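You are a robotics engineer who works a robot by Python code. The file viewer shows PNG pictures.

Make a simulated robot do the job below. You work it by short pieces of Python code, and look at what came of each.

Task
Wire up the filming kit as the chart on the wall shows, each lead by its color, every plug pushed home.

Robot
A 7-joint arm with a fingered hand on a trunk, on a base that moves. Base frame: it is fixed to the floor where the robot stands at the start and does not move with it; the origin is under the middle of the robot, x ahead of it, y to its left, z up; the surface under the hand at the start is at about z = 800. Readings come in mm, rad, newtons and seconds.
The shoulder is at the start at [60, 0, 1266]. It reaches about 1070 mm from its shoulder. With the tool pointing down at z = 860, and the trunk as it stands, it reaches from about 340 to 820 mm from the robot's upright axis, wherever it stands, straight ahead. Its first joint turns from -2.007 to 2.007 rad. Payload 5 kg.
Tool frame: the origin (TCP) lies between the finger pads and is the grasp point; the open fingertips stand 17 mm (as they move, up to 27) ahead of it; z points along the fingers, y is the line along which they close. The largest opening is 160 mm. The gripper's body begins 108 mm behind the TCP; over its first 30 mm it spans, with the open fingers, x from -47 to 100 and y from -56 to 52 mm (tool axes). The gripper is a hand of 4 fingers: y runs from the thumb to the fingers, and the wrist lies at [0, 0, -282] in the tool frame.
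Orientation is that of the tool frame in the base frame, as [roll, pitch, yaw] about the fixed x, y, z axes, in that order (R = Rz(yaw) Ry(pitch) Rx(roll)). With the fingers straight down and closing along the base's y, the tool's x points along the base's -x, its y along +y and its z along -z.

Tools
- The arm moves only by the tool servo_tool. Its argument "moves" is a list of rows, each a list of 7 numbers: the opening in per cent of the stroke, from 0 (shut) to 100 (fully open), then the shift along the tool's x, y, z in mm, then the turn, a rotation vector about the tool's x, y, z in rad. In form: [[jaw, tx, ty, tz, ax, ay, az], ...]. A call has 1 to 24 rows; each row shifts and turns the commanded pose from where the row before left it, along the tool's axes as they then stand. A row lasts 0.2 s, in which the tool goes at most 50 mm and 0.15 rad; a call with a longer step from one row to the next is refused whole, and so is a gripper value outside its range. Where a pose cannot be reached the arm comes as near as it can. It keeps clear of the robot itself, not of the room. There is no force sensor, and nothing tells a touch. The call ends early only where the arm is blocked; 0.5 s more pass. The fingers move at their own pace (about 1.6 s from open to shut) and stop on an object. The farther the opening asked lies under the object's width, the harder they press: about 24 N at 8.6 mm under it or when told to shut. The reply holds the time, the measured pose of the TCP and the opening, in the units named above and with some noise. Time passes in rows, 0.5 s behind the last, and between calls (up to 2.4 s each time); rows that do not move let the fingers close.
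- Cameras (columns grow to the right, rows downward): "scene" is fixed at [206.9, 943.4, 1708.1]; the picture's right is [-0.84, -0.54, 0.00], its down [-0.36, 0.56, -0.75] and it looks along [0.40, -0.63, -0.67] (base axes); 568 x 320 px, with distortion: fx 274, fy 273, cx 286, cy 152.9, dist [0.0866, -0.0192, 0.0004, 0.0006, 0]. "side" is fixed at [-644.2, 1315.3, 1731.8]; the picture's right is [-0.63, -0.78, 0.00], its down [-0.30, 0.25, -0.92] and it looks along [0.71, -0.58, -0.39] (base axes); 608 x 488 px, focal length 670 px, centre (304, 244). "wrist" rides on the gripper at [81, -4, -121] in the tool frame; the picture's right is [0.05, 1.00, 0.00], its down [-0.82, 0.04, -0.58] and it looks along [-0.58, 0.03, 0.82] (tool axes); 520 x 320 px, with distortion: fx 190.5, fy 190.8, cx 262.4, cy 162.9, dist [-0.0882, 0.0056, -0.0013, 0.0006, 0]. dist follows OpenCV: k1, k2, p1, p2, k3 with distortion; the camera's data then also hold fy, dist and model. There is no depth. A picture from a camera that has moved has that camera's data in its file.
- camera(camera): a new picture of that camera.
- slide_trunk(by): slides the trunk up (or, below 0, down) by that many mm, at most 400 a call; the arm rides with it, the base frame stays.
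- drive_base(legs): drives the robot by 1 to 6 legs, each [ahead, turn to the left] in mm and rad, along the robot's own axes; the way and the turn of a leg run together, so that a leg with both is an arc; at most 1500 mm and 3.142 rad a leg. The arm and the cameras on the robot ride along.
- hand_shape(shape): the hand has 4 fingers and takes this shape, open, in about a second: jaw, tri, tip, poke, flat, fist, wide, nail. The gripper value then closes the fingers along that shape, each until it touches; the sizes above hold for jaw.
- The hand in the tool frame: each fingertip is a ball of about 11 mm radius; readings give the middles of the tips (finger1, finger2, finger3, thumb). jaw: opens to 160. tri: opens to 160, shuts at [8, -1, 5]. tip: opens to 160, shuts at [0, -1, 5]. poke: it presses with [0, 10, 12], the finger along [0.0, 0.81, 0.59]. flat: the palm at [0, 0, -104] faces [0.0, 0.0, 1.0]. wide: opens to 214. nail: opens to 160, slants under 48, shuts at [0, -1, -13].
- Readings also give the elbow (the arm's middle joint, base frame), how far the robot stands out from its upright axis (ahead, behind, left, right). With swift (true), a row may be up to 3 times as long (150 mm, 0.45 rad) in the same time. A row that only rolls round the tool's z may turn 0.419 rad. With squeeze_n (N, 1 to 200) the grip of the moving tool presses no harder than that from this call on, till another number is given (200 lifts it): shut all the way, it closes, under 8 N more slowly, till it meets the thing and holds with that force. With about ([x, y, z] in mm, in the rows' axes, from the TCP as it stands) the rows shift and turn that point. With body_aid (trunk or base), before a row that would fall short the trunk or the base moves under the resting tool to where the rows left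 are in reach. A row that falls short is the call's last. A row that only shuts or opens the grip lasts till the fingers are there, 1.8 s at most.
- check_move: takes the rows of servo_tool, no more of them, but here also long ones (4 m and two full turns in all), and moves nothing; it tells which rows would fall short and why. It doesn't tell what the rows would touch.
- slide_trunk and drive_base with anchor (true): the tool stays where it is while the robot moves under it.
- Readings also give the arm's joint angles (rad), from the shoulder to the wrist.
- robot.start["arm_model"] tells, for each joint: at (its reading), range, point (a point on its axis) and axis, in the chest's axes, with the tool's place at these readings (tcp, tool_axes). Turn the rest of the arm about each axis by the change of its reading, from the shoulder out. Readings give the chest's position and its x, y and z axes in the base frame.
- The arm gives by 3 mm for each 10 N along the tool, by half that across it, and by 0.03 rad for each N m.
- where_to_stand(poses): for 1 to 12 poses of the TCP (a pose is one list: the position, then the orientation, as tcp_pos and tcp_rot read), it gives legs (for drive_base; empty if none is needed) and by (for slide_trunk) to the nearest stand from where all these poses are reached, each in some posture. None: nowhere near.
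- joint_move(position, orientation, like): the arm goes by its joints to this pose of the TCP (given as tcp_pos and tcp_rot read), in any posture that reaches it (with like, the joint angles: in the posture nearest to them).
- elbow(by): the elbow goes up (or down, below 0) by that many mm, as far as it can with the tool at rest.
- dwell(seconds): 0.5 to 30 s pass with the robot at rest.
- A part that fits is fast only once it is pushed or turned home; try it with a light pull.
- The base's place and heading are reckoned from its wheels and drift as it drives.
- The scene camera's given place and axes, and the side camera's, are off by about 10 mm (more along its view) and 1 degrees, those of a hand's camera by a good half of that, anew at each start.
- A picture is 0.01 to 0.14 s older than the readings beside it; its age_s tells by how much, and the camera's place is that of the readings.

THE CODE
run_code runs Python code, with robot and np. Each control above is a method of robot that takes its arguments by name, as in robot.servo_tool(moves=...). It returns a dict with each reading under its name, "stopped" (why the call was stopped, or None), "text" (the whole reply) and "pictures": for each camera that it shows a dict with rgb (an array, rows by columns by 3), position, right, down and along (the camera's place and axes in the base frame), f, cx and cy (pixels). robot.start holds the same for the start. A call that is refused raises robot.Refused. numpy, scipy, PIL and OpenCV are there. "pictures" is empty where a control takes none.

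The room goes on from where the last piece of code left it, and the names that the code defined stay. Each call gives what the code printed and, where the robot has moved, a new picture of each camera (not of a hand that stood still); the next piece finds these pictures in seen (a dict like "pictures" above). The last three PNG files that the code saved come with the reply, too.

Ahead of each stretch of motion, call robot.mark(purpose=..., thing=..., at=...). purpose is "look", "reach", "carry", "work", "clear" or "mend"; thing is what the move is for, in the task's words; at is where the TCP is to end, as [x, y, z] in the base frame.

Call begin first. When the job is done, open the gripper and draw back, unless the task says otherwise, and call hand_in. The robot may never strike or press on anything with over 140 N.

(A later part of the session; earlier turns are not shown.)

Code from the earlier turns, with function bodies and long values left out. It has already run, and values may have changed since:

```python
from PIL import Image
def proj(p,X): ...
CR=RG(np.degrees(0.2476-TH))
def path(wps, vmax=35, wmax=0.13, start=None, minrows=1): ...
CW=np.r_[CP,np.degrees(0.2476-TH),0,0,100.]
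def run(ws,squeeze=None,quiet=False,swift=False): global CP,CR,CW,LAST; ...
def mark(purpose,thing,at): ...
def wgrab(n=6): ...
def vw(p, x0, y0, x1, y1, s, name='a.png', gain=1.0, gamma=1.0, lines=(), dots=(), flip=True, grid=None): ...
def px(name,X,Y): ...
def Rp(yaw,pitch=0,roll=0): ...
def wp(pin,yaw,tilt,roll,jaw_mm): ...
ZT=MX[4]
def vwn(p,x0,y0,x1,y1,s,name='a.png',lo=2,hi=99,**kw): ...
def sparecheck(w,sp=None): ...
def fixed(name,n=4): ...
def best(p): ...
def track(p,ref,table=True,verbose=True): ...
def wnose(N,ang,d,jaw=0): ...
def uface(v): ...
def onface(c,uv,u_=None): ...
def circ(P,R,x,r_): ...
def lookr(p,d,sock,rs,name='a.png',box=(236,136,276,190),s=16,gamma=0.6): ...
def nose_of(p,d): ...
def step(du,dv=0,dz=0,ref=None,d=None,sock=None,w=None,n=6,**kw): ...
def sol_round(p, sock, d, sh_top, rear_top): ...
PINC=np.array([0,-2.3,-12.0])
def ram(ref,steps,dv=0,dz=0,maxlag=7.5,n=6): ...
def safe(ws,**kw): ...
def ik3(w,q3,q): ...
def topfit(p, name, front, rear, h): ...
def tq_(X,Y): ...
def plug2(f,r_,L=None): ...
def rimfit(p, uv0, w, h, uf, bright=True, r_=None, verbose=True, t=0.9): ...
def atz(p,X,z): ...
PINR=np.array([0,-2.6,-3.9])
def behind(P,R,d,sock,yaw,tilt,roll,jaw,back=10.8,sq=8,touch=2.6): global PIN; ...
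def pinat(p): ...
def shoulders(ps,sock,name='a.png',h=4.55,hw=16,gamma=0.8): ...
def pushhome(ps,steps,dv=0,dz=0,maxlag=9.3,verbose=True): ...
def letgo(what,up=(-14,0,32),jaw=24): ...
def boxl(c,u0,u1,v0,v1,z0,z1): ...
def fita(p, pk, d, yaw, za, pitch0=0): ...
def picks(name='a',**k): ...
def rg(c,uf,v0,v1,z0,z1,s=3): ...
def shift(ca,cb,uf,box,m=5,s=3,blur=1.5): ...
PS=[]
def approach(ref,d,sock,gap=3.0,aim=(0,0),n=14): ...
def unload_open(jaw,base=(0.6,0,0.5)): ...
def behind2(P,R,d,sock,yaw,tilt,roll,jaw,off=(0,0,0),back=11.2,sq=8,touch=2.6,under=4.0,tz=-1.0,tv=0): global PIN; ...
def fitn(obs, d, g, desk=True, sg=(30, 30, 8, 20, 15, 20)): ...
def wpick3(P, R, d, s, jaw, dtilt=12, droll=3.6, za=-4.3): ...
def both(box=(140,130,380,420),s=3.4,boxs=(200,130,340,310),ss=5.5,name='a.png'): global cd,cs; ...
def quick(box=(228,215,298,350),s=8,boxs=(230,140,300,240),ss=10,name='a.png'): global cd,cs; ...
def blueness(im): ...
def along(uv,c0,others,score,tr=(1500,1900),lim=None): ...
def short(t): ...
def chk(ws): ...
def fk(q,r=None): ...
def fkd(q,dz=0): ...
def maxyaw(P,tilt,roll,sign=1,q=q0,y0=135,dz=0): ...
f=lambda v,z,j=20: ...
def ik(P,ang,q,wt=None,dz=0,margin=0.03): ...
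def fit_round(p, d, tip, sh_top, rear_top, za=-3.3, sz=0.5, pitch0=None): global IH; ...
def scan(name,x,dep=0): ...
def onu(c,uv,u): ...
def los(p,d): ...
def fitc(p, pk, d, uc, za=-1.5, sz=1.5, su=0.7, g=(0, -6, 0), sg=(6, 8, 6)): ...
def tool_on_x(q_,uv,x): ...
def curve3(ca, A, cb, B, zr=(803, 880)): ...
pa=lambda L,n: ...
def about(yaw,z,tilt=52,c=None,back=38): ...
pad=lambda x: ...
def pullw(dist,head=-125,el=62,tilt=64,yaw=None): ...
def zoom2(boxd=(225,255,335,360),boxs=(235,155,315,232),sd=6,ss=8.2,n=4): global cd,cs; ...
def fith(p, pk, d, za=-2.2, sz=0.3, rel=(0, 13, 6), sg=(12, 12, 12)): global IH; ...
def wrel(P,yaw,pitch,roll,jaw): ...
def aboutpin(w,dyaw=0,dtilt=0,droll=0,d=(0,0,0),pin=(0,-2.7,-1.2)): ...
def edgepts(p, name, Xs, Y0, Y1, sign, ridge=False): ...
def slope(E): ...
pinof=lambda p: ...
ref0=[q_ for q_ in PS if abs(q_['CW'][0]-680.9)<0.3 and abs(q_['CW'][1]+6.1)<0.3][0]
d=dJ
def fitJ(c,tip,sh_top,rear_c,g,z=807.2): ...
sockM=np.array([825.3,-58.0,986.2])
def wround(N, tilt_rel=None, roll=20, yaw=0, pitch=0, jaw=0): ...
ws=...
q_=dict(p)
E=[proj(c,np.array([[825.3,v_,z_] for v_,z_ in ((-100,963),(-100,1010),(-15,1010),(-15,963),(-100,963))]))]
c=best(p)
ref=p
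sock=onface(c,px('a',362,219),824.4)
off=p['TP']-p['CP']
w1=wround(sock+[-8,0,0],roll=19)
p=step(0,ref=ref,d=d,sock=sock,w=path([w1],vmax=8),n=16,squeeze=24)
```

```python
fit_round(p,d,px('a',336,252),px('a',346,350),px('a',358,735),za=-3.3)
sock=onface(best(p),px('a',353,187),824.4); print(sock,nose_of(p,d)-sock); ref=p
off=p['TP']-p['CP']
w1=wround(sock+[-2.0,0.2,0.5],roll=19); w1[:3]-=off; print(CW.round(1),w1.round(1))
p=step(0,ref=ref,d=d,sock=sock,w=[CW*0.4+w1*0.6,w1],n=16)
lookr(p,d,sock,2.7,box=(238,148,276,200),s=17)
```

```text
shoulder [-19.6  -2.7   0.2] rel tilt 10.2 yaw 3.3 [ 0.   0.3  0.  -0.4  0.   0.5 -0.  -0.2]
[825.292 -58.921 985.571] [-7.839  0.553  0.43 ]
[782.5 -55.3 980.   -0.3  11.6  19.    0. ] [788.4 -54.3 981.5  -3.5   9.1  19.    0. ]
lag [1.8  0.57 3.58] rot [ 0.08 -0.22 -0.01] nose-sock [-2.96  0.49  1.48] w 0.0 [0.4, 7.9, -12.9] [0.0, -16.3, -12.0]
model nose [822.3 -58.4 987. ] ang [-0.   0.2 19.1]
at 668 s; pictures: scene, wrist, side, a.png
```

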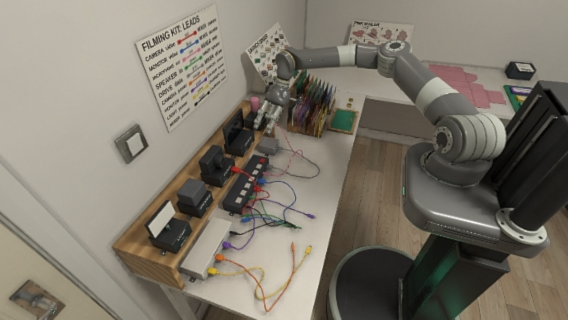

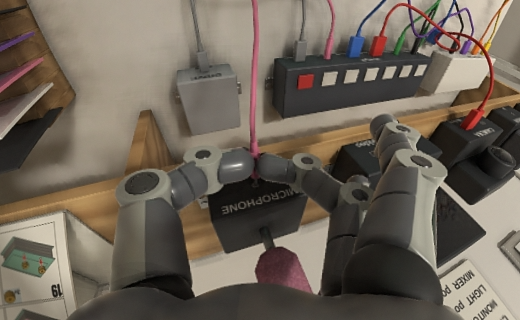

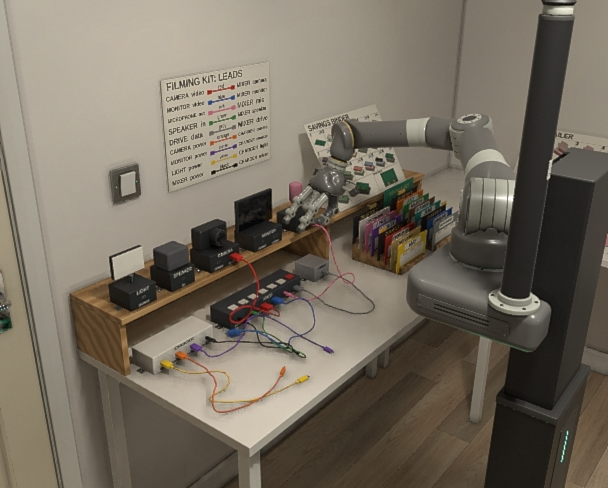

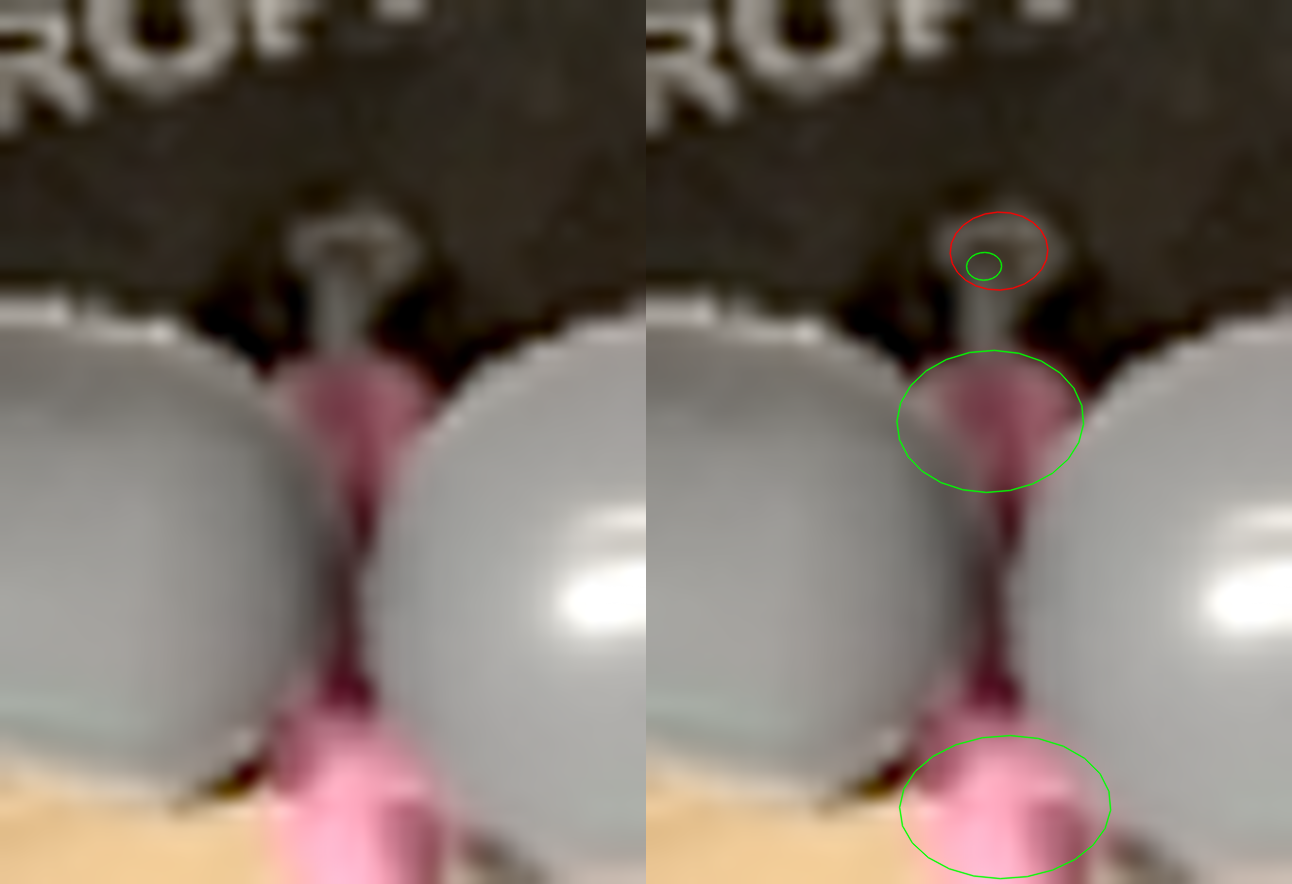

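```python
print(ref['tcp']-ref['CP'],p['tcp']-p['CP'])
ps=[]
p=step(0,ref=ref,d=d,sock=sock,w=[CW+np.r_[0,-0.5,-1.2,0,0,0,0],CW+np.r_[2.0,-0.6,-1.3,0,0,0,0]],n=12); ps.append(p); print(p['tcp']-p['CP'])
e=nose_of(p,d)-sock
p=step(2.5,-0.7*e[1],-0.7*e[2],ref,d,sock,n=12); ps.append(p); print(p['tcp']-p['CP'])
Image.fromarray(np.hstack([vwn(q_,238,148,276,200,16,None,gamma=0.6,lines=[(proj(best(q_),circ(sock,np.eye(3),0,2.7)),(255,0,0))]) for q_ in ps])).save('a.png')
```

```text
[1.829 0.412 2.186] [0.948 0.219 2.872]
lag [2.12 0.78 3.93] rot [ 0.03 -0.28 -0.06] nose-sock [-0.64  0.08  0.56] w 0.0 [0.4, 7.9, -12.9] [0.0, -16.3, -12.0]
[0.717 0.918 4.272]
lag [1.16 0.45 3.97] rot [ 0.1  -0.29  0.02] nose-sock [ 0.9  -0.26  0.2 ] w 0.0 [0.4, 7.9, -12.9] [0.0, -16.3, -12.0]
[-0.248  0.515  2.964]
at 670 s; pictures: scene, wrist, side, a.png
```

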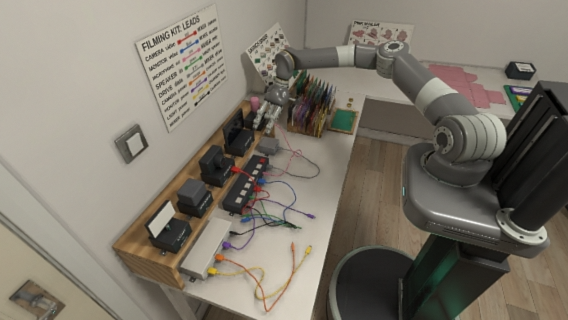

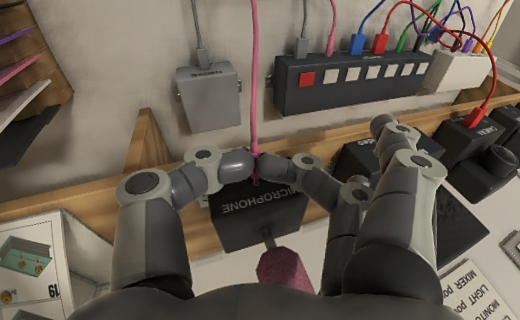

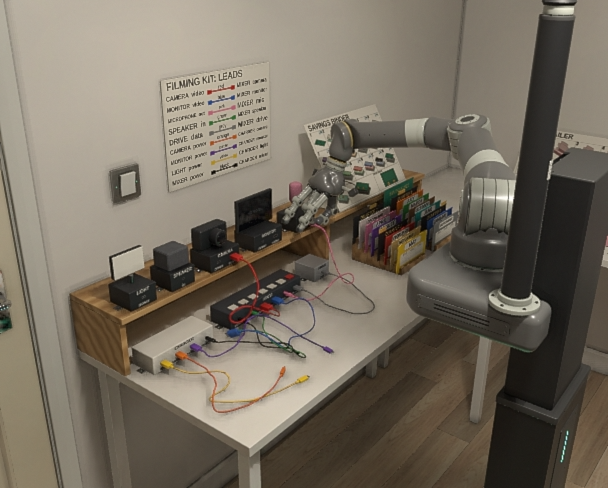

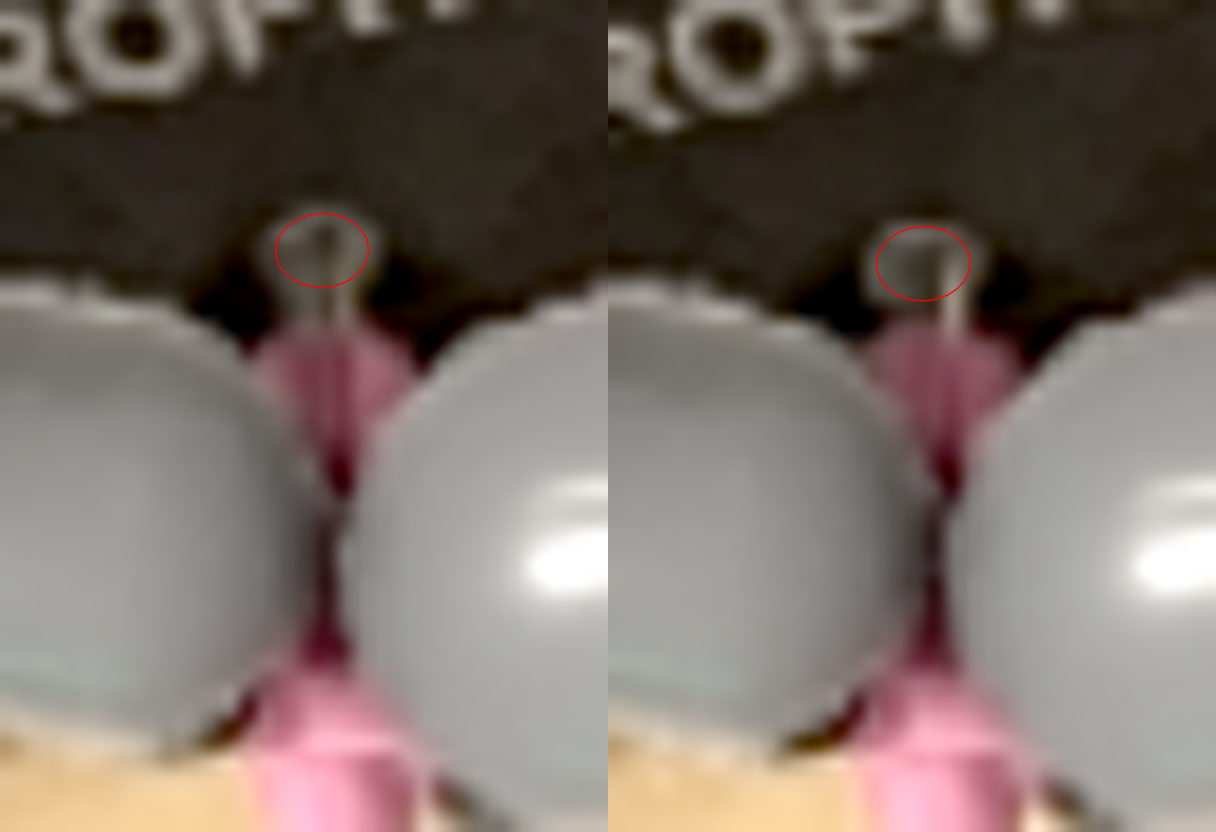

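```python
out=ram(ref,[3,3.5,3.5],maxlag=2.2); ps+=out
print([(nose_of(q_,d)-sock).round(1) for q_ in out])
Image.fromarray(np.hstack([vwn(q_,238,148,276,200,12,None,gamma=0.6,lines=[(proj(best(q_),circ(sock,np.eye(3),0,2.7)),(255,0,0))]) for q_ in out])).save('a.png')
```

```text
TP [795.93 -53.82 983.3 ] lag [0.02 1.14 3.46] rot [ 0.11 -0.23  0.06] w 0.0 7.9 -16.3
TP [801.55 -53.92 983.65] lag [2.14 1.04 3.82] rot [ 0.04 -0.31  0.12] w 0.0 7.4 -9.4
TP [804.93 -54.38 984.63] lag [2.02 0.58 4.79] rot [ 0.02 -0.26  0.09] w 0.0 7.5 -9.6
[array([ 2.8,  0.4, -0.3]), array([8.4, 0.4, 0.1]), array([11.8, -0.1,  1. ])]
at 672 s; pictures: scene, wrist, side, a.png
```

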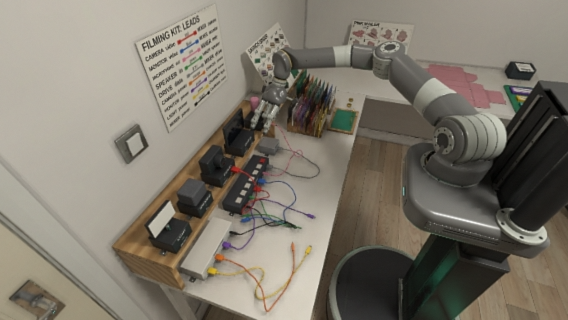

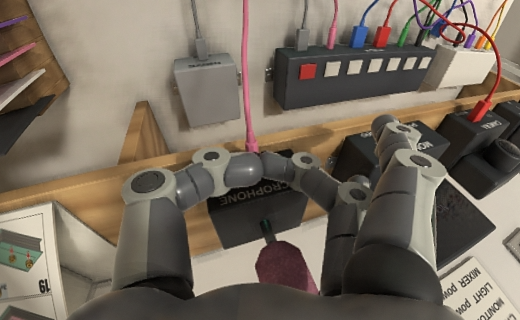

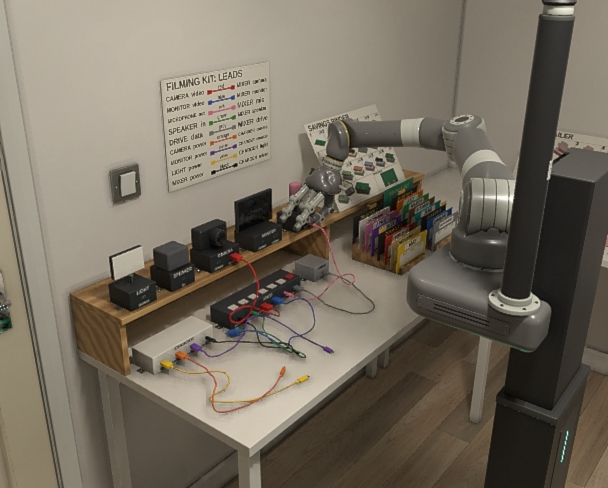

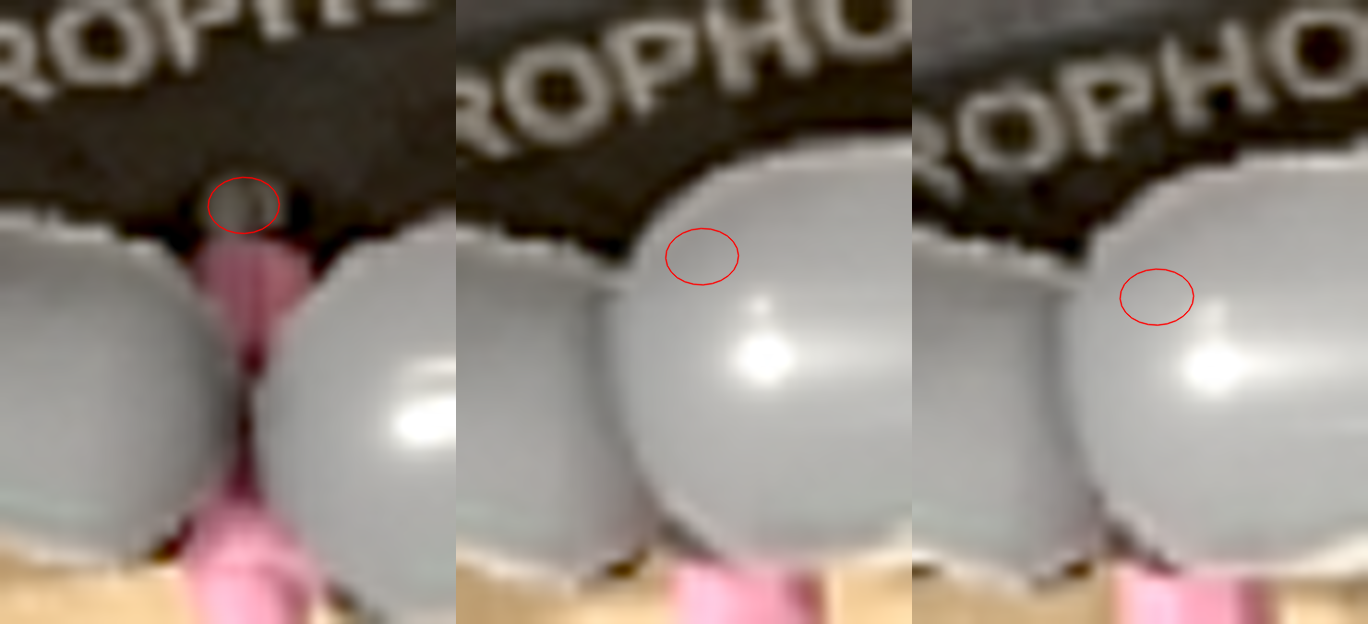

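```python
p=wgrab(16); track(p,ref); PS.append(p); c=best(p); print(p['tips'])
ims=[vwn(p,226,110,286,195,9,'a.png',gamma=0.7)]
for g in (10,5):
    P=sock-[g,0,0]; ims.append(vwn(p,226,110,286,195,9,None,gamma=0.7,lines=[(proj(c,circ(P,np.eye(3),x,r_)),(0,255,0)) for x,r_ in [(-d[0],4.8),(0,4.8),(-d[0]-9,2.6)]]))
Image.fromarray(np.hstack(ims)[:, :1620]).save('a.png')
cd=fixed('side',8); vwn(cd,285,195,345,250,14,'b.png',flip=False,gamma=0.6);
```

```text
track [2.02 0.57 4.79] [ 0.02 -0.28  0.09] sd [0.22 0.07 0.16] n 23 3 res 0.09
[[ 29.9  96.1   3.6]
 [  0.1   7.5 -10.6]
 [-30.6  94.8   3.8]
 [ -0.3  -9.6 -17.1]]
at 672 s; pictures: a.png, b.png
```

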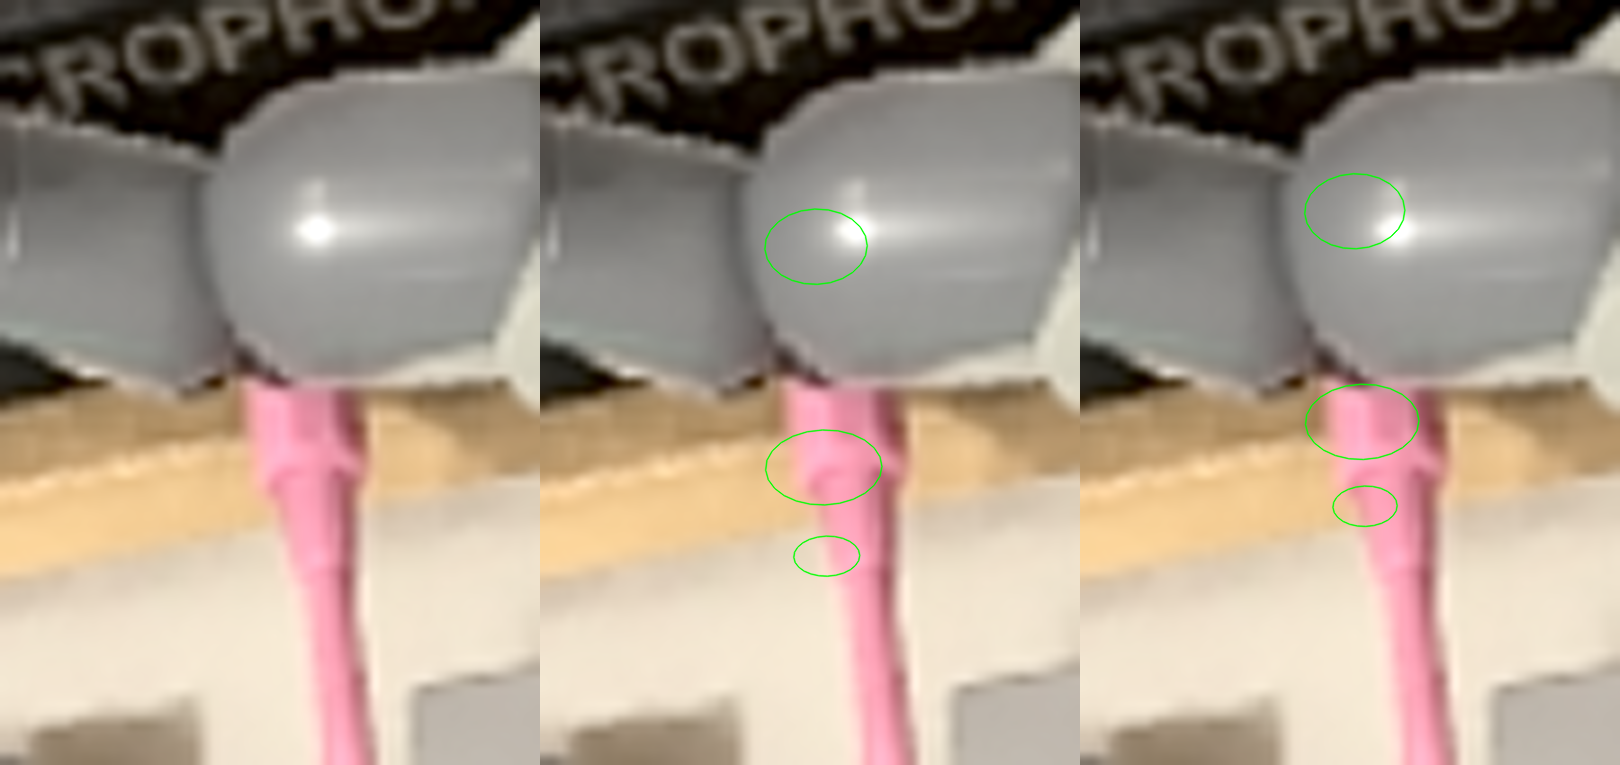

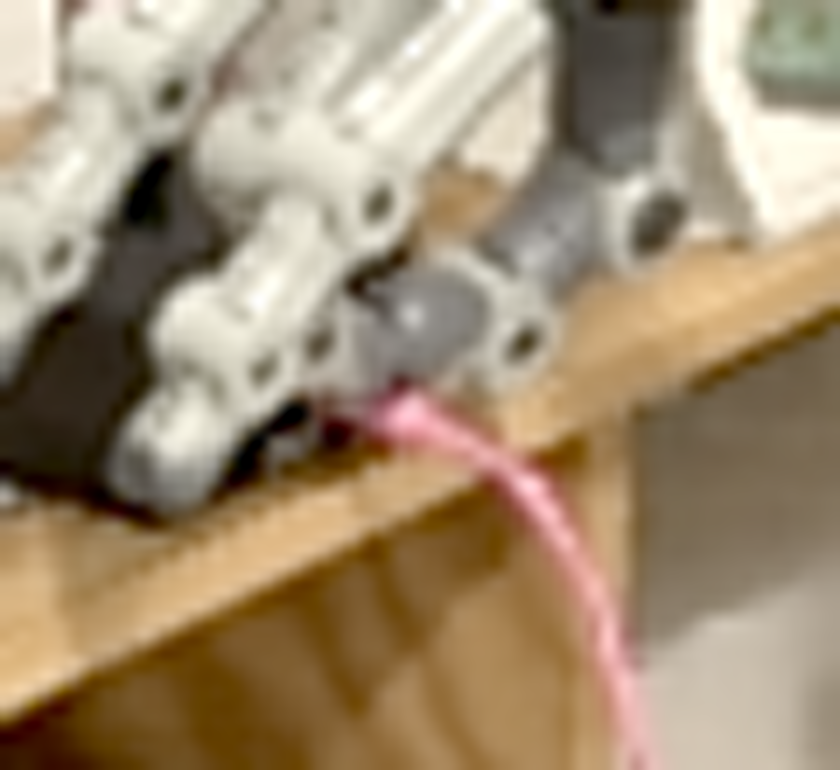

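```python
mark('mend','pink plug (slipped from the pinch in the socket)',CW+np.r_[-20,0,0,0,0,0,0])
up_=-CR[:,2]
w1=CW+np.r_[up_*3+[-1,0,0],0,0,0,0]; w2=w1.copy(); w2[6]=18/1.6; w3=w2+np.r_[-12,0,-1,3,3,0,0]
run([w1,w2],squeeze=200,quiet=True); r=run([w3])
p=wgrab(16); track(p,ref); PS.append(p); c=best(p); print(p['tips'])
box=(232,135,282,200)
ims=[vwn(p,*box,13,'a.png',gamma=0.7)]
P=sock-[10,0,0]; ims.append(vwn(p,*box,13,None,gamma=0.7,lines=[(proj(c,circ(P,np.eye(3),x,r_)),(0,255,0)) for x,r_ in [(-d[0],4.8),(0,4.8),(10,2.7)]]))
Image.fromarray(np.hstack(ims)).save('a.png')
```

```text
t 674.4 cmd [789.4 -55.9 981.6  -0.5  12.1  19.   11.2] err [ 2.1 -1.1  3.3] [ 0.03 -0.1   0.11] w 17.4 q [ 1.17  1.44  1.34  1.24 -1.44  1.39 -1.96] tips [0.1, 19.7, -12.7] [-0.1, -21.9, -14.2]
track [ 2.08 -0.8   3.38] [-0.01 -0.17  0.03] sd [0.18 0.06 0.11] n 42 34 res 0.1
[[ 30.3 123.5 -15.7]
 [  0.1  19.7 -12.7]
 [-30.4 125.  -15. ]
 [ -0.1 -21.9 -14.2]]
at 674 s; pictures: scene, wrist, side, a.png
```

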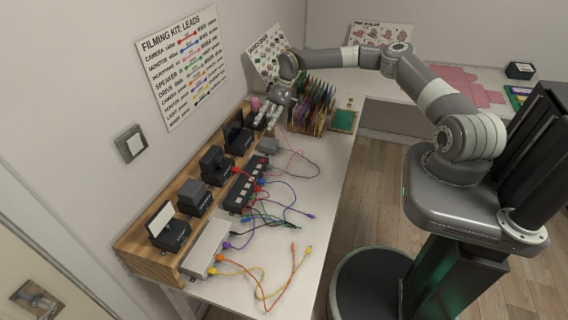

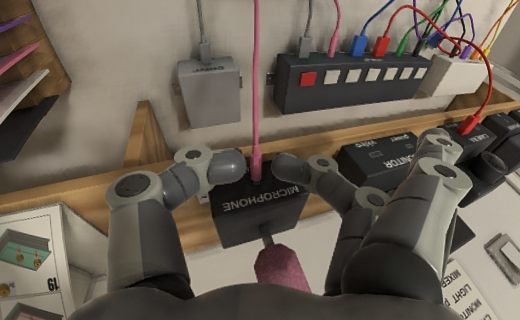

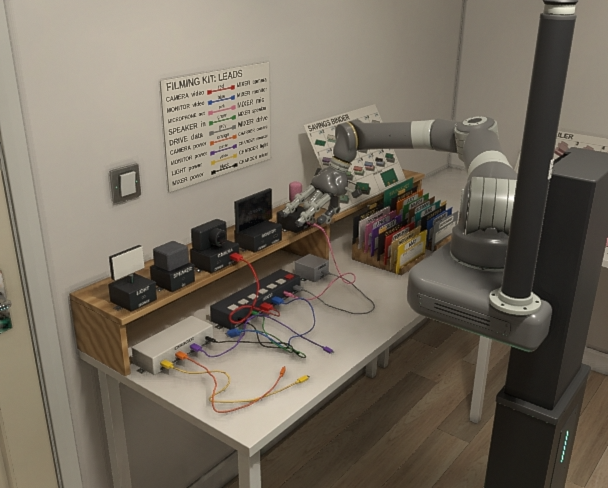

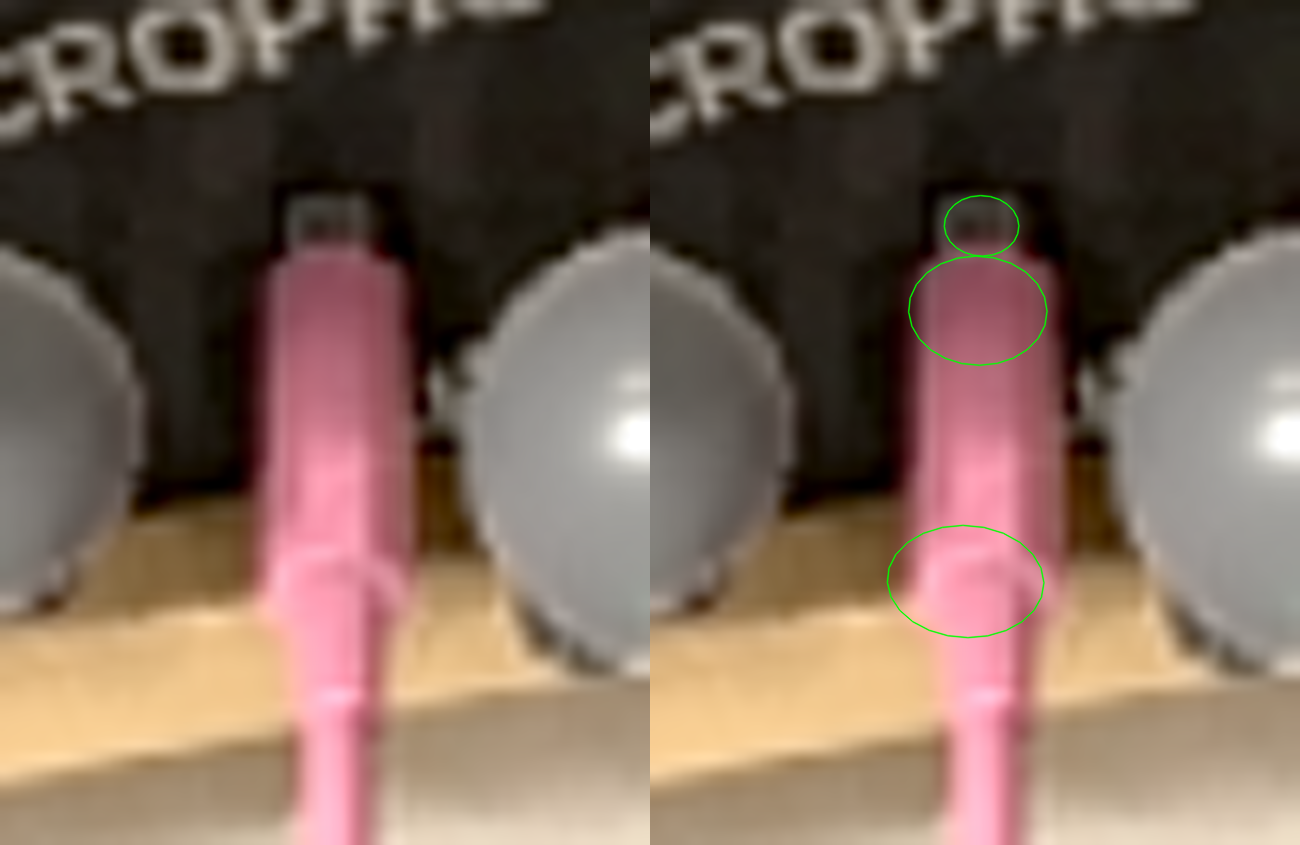

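```python
x,f_=sol_round(p,sock,d,px('a',334,245),px('a',335,545)); print(x,f_)
R=Rp(x[2],x[1]); P=sock-R[:,0]*x[0]
mark('work','pink plug into MICROPHONE out',sock+[-35,2,-4])
p=behind2(P,R,d,sock,0,12,18,18,off=(2.1,-0.5,3.3),tz=-1.8,under=2.8,touch=1.5,sq=9)
ps=[p]; pushhome(ps,[5,4],maxlag=3.0)
Image.fromarray(np.hstack([vwn(q_,234,140,280,205,9,None,gamma=0.7,lines=[(proj(best(q_),circ(sock,np.eye(3),0,4.8)),(0,255,0))]) for q_ in ps])).save('a.png')
```

```text
[ 7.1  7.2 -0.1] [-0.   0.2  0.  -0. ]
track [ 1.63 -0.41  3.41] [-0.03  0.1   0.  ] sd [0.17 0.05 0.1 ] n 43 40 res 0.06
pin [781.49 -58.83 983.89] lag [ 1.6 -0.4  3.4] [[ 29.4 109.5  -4.7]
 [  0.1   8.7 -12. ]
 [-29.6 109.6  -3.9]
 [  0.7 -13.1 -14.3]]
pin [783.92 -59.   983.12] lag [-0.9 -0.6  2.7] raw [-1.4 -1.1  1.7] rot [ 0.04  0.13 -0.06]
pin [788.08 -58.96 982.78] lag [-0.8 -0.5  2.3] raw [-2.  -1.1  1.1] rot [ 0.02  0.09 -0.16]
at 679 s; pictures: scene, wrist, side, a.png
```

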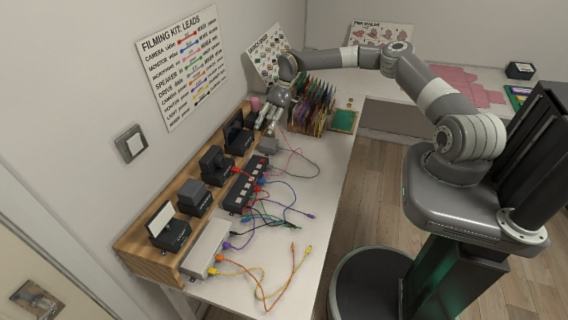

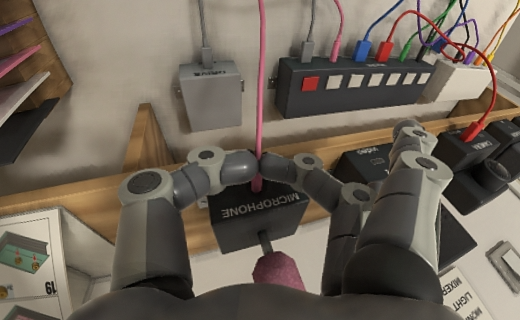

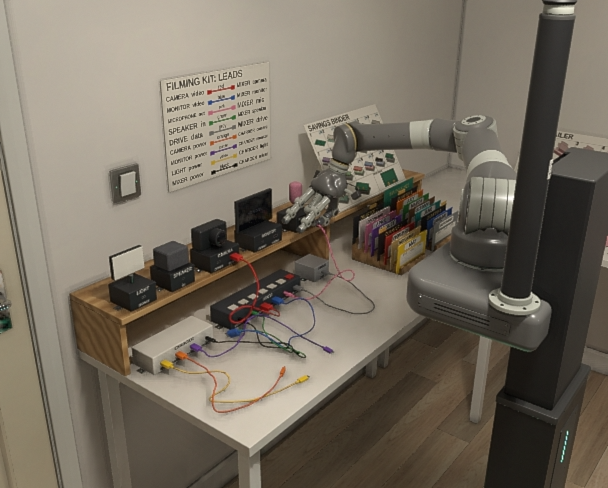

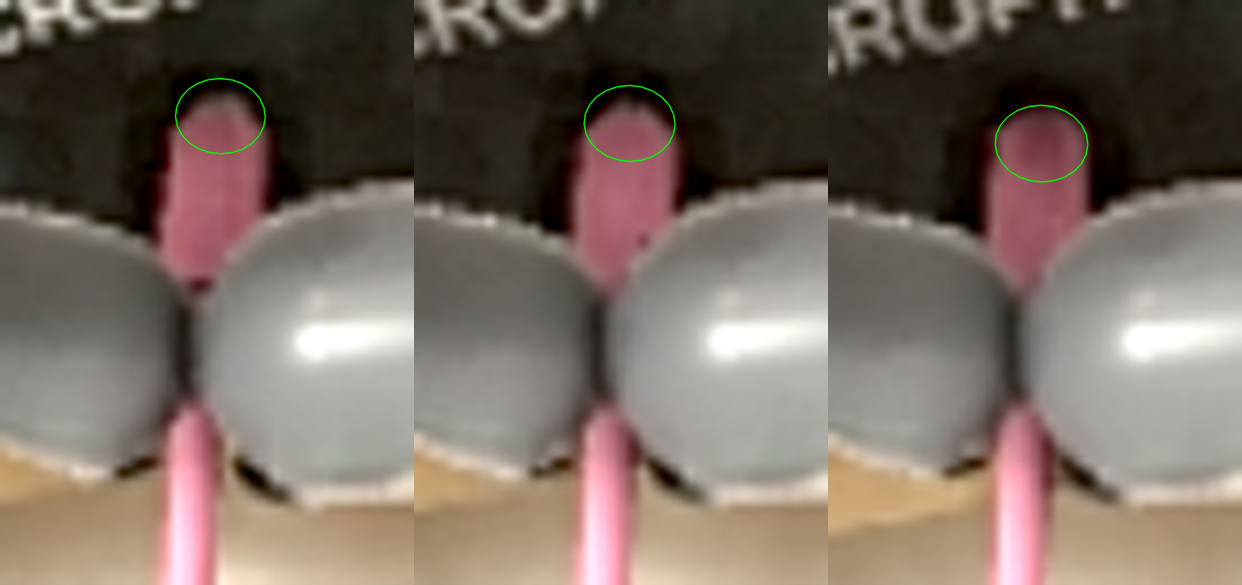

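```python
pushhome(ps,[3,2.2],dz=0.4,maxlag=4.0)
Image.fromarray(np.hstack([vwn(q_,240,160,276,200,12,None,gamma=0.7,lines=[(proj(best(q_),circ(sock,np.eye(3),0,4.8)),(0,255,0))]) for q_ in ps[2:]])).save('a.png')
```

```text
pin [789.19 -58.96 983.16] lag [-2.7 -0.5  2.3] raw [-3.6 -1.7  2.2] rot [ 0.05  0.1  -0.16]
pin [789.43 -58.97 983.09] lag [-4.6 -0.5  2.2] raw [-5.7 -1.7  2.2] rot [ 0.08  0.19 -0.22]
at 680 s; pictures: scene, wrist, side, a.png
```

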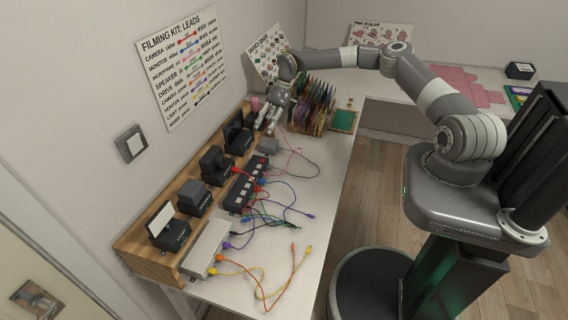

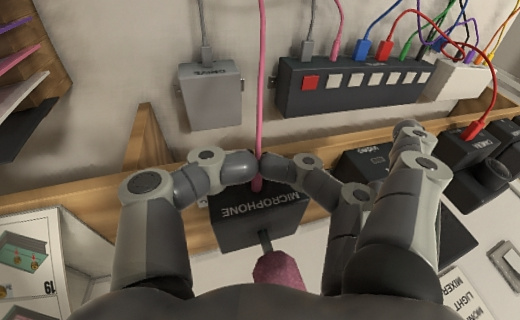

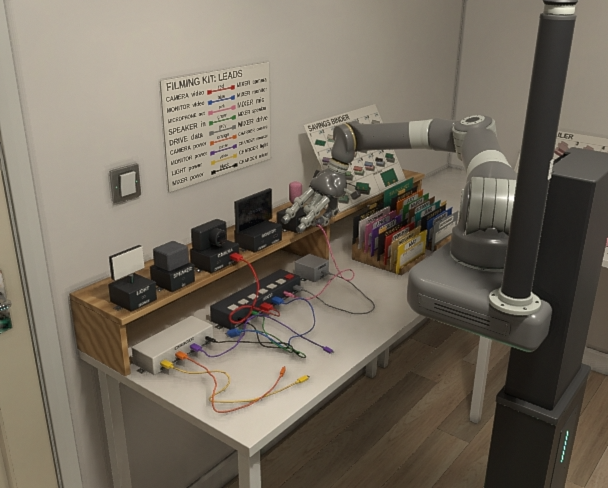

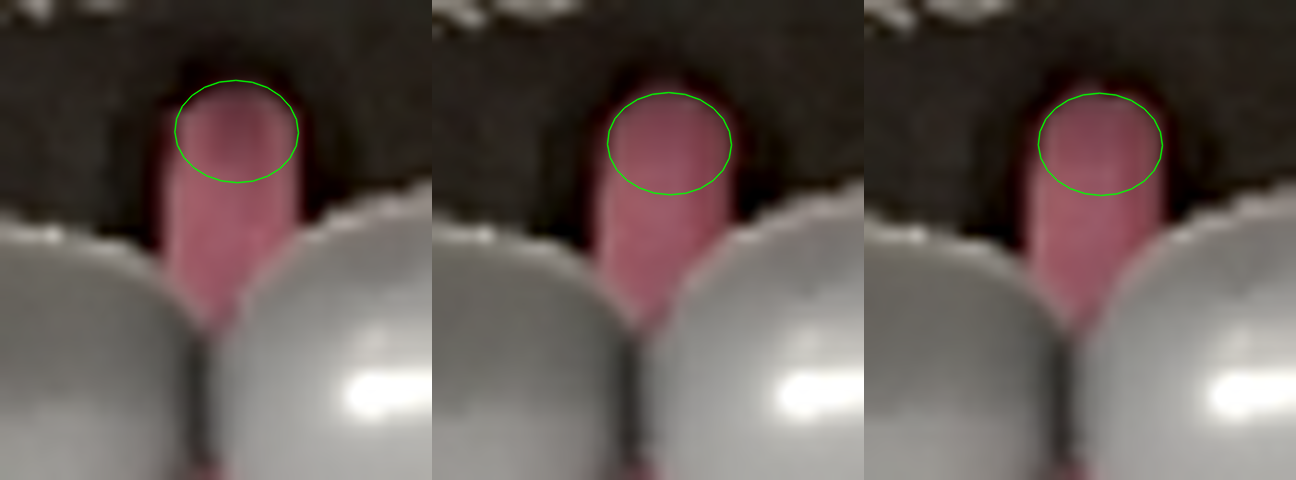

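```python
wup=letgo('pink plug',up=(-16,-3,20),jaw=22)
PIN=PINC.copy()
wl=np.r_[655,300,925,22,6,5,28/1.6]
mark('reach','blue plug',[742,345,805])
ws=path([wup,np.r_[715,-25,1030,3,10,13,14],np.r_[660,120,1010,10,7,7,17],wl],vmax=36); print(len(ws))
r=safe(ws)
p=wgrab(16); PS.append(p); best(p); ref=p
vw(p,0,0,520,230,2.7,'a.png',gamma=0.75)
vwn(p,215,90,345,190,10,'b.png',gamma=0.7);
```

```text
14
t 684.5 cmd [655.  300.  925.   22.    6.    5.   17.5] err [1.5 0.9 1.9] [-0.15 -0.41 -0.1 ] w 26.3 q [ 0.83  1.31  1.25  1.97 -1.8   1.23 -1.18] tips [-0.1, 24.1, -11.4] [0.5, -26.7, -14.0]
at 684 s; pictures: scene, wrist, side, a.png, b.png
```

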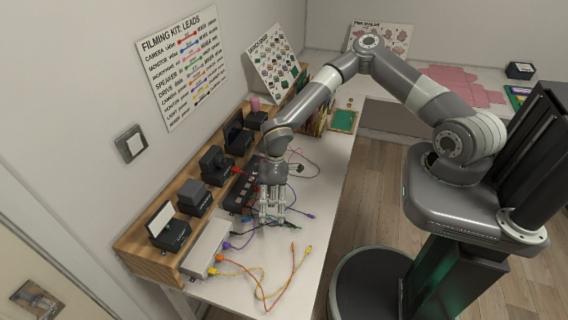

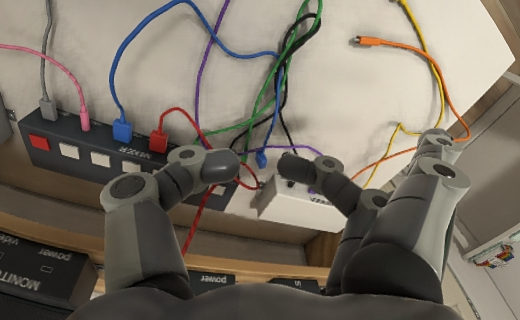

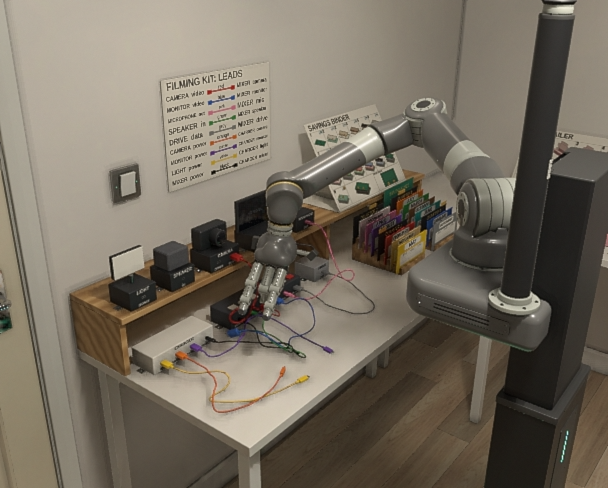

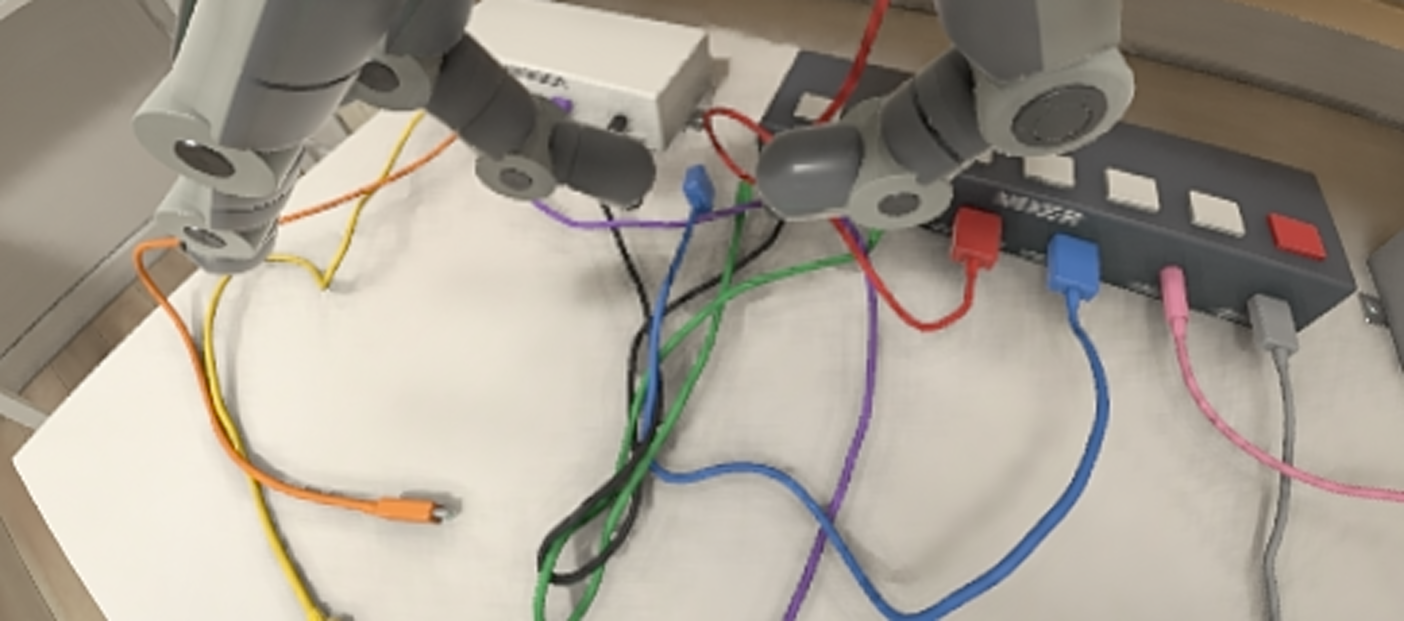

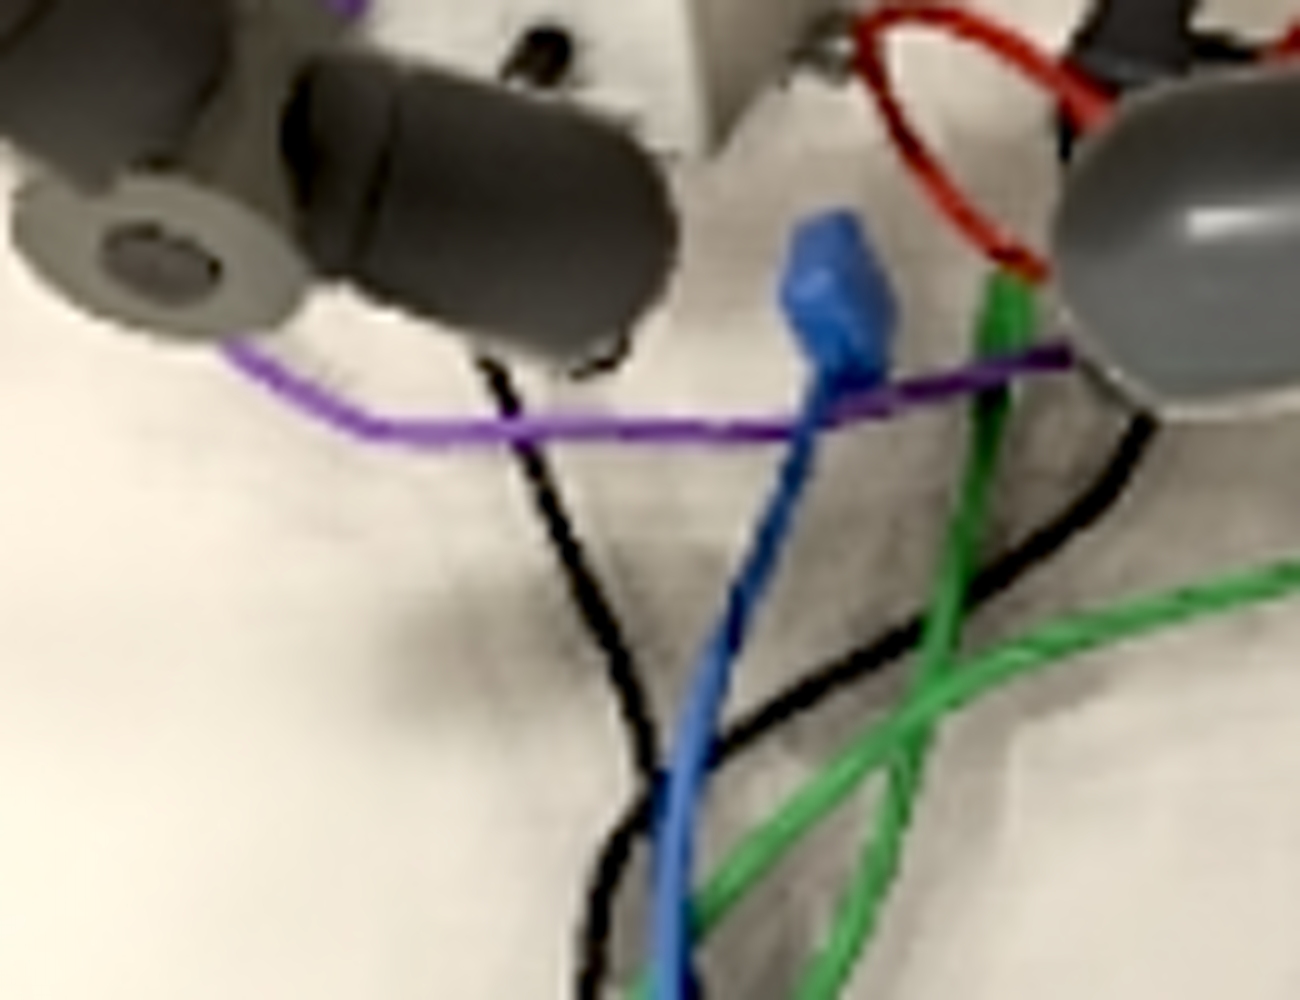

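```python
p=wgrab(32); PS.append(p); best(p); ref=p
vwn(p,235,0,345,120,9,'a.png',gamma=0.6,lo=1,hi=97)
cd=fixed('side',12); cs=fixed('scene',12)
vwn(cd,222,316,318,372,14,'b.png',flip=False,gamma=0.7)
vwn(cs,236,200,312,240,17,'c.png',flip=False,gamma=0.7);
```

```text
at 684 s; pictures: a.png, b.png, c.png
```

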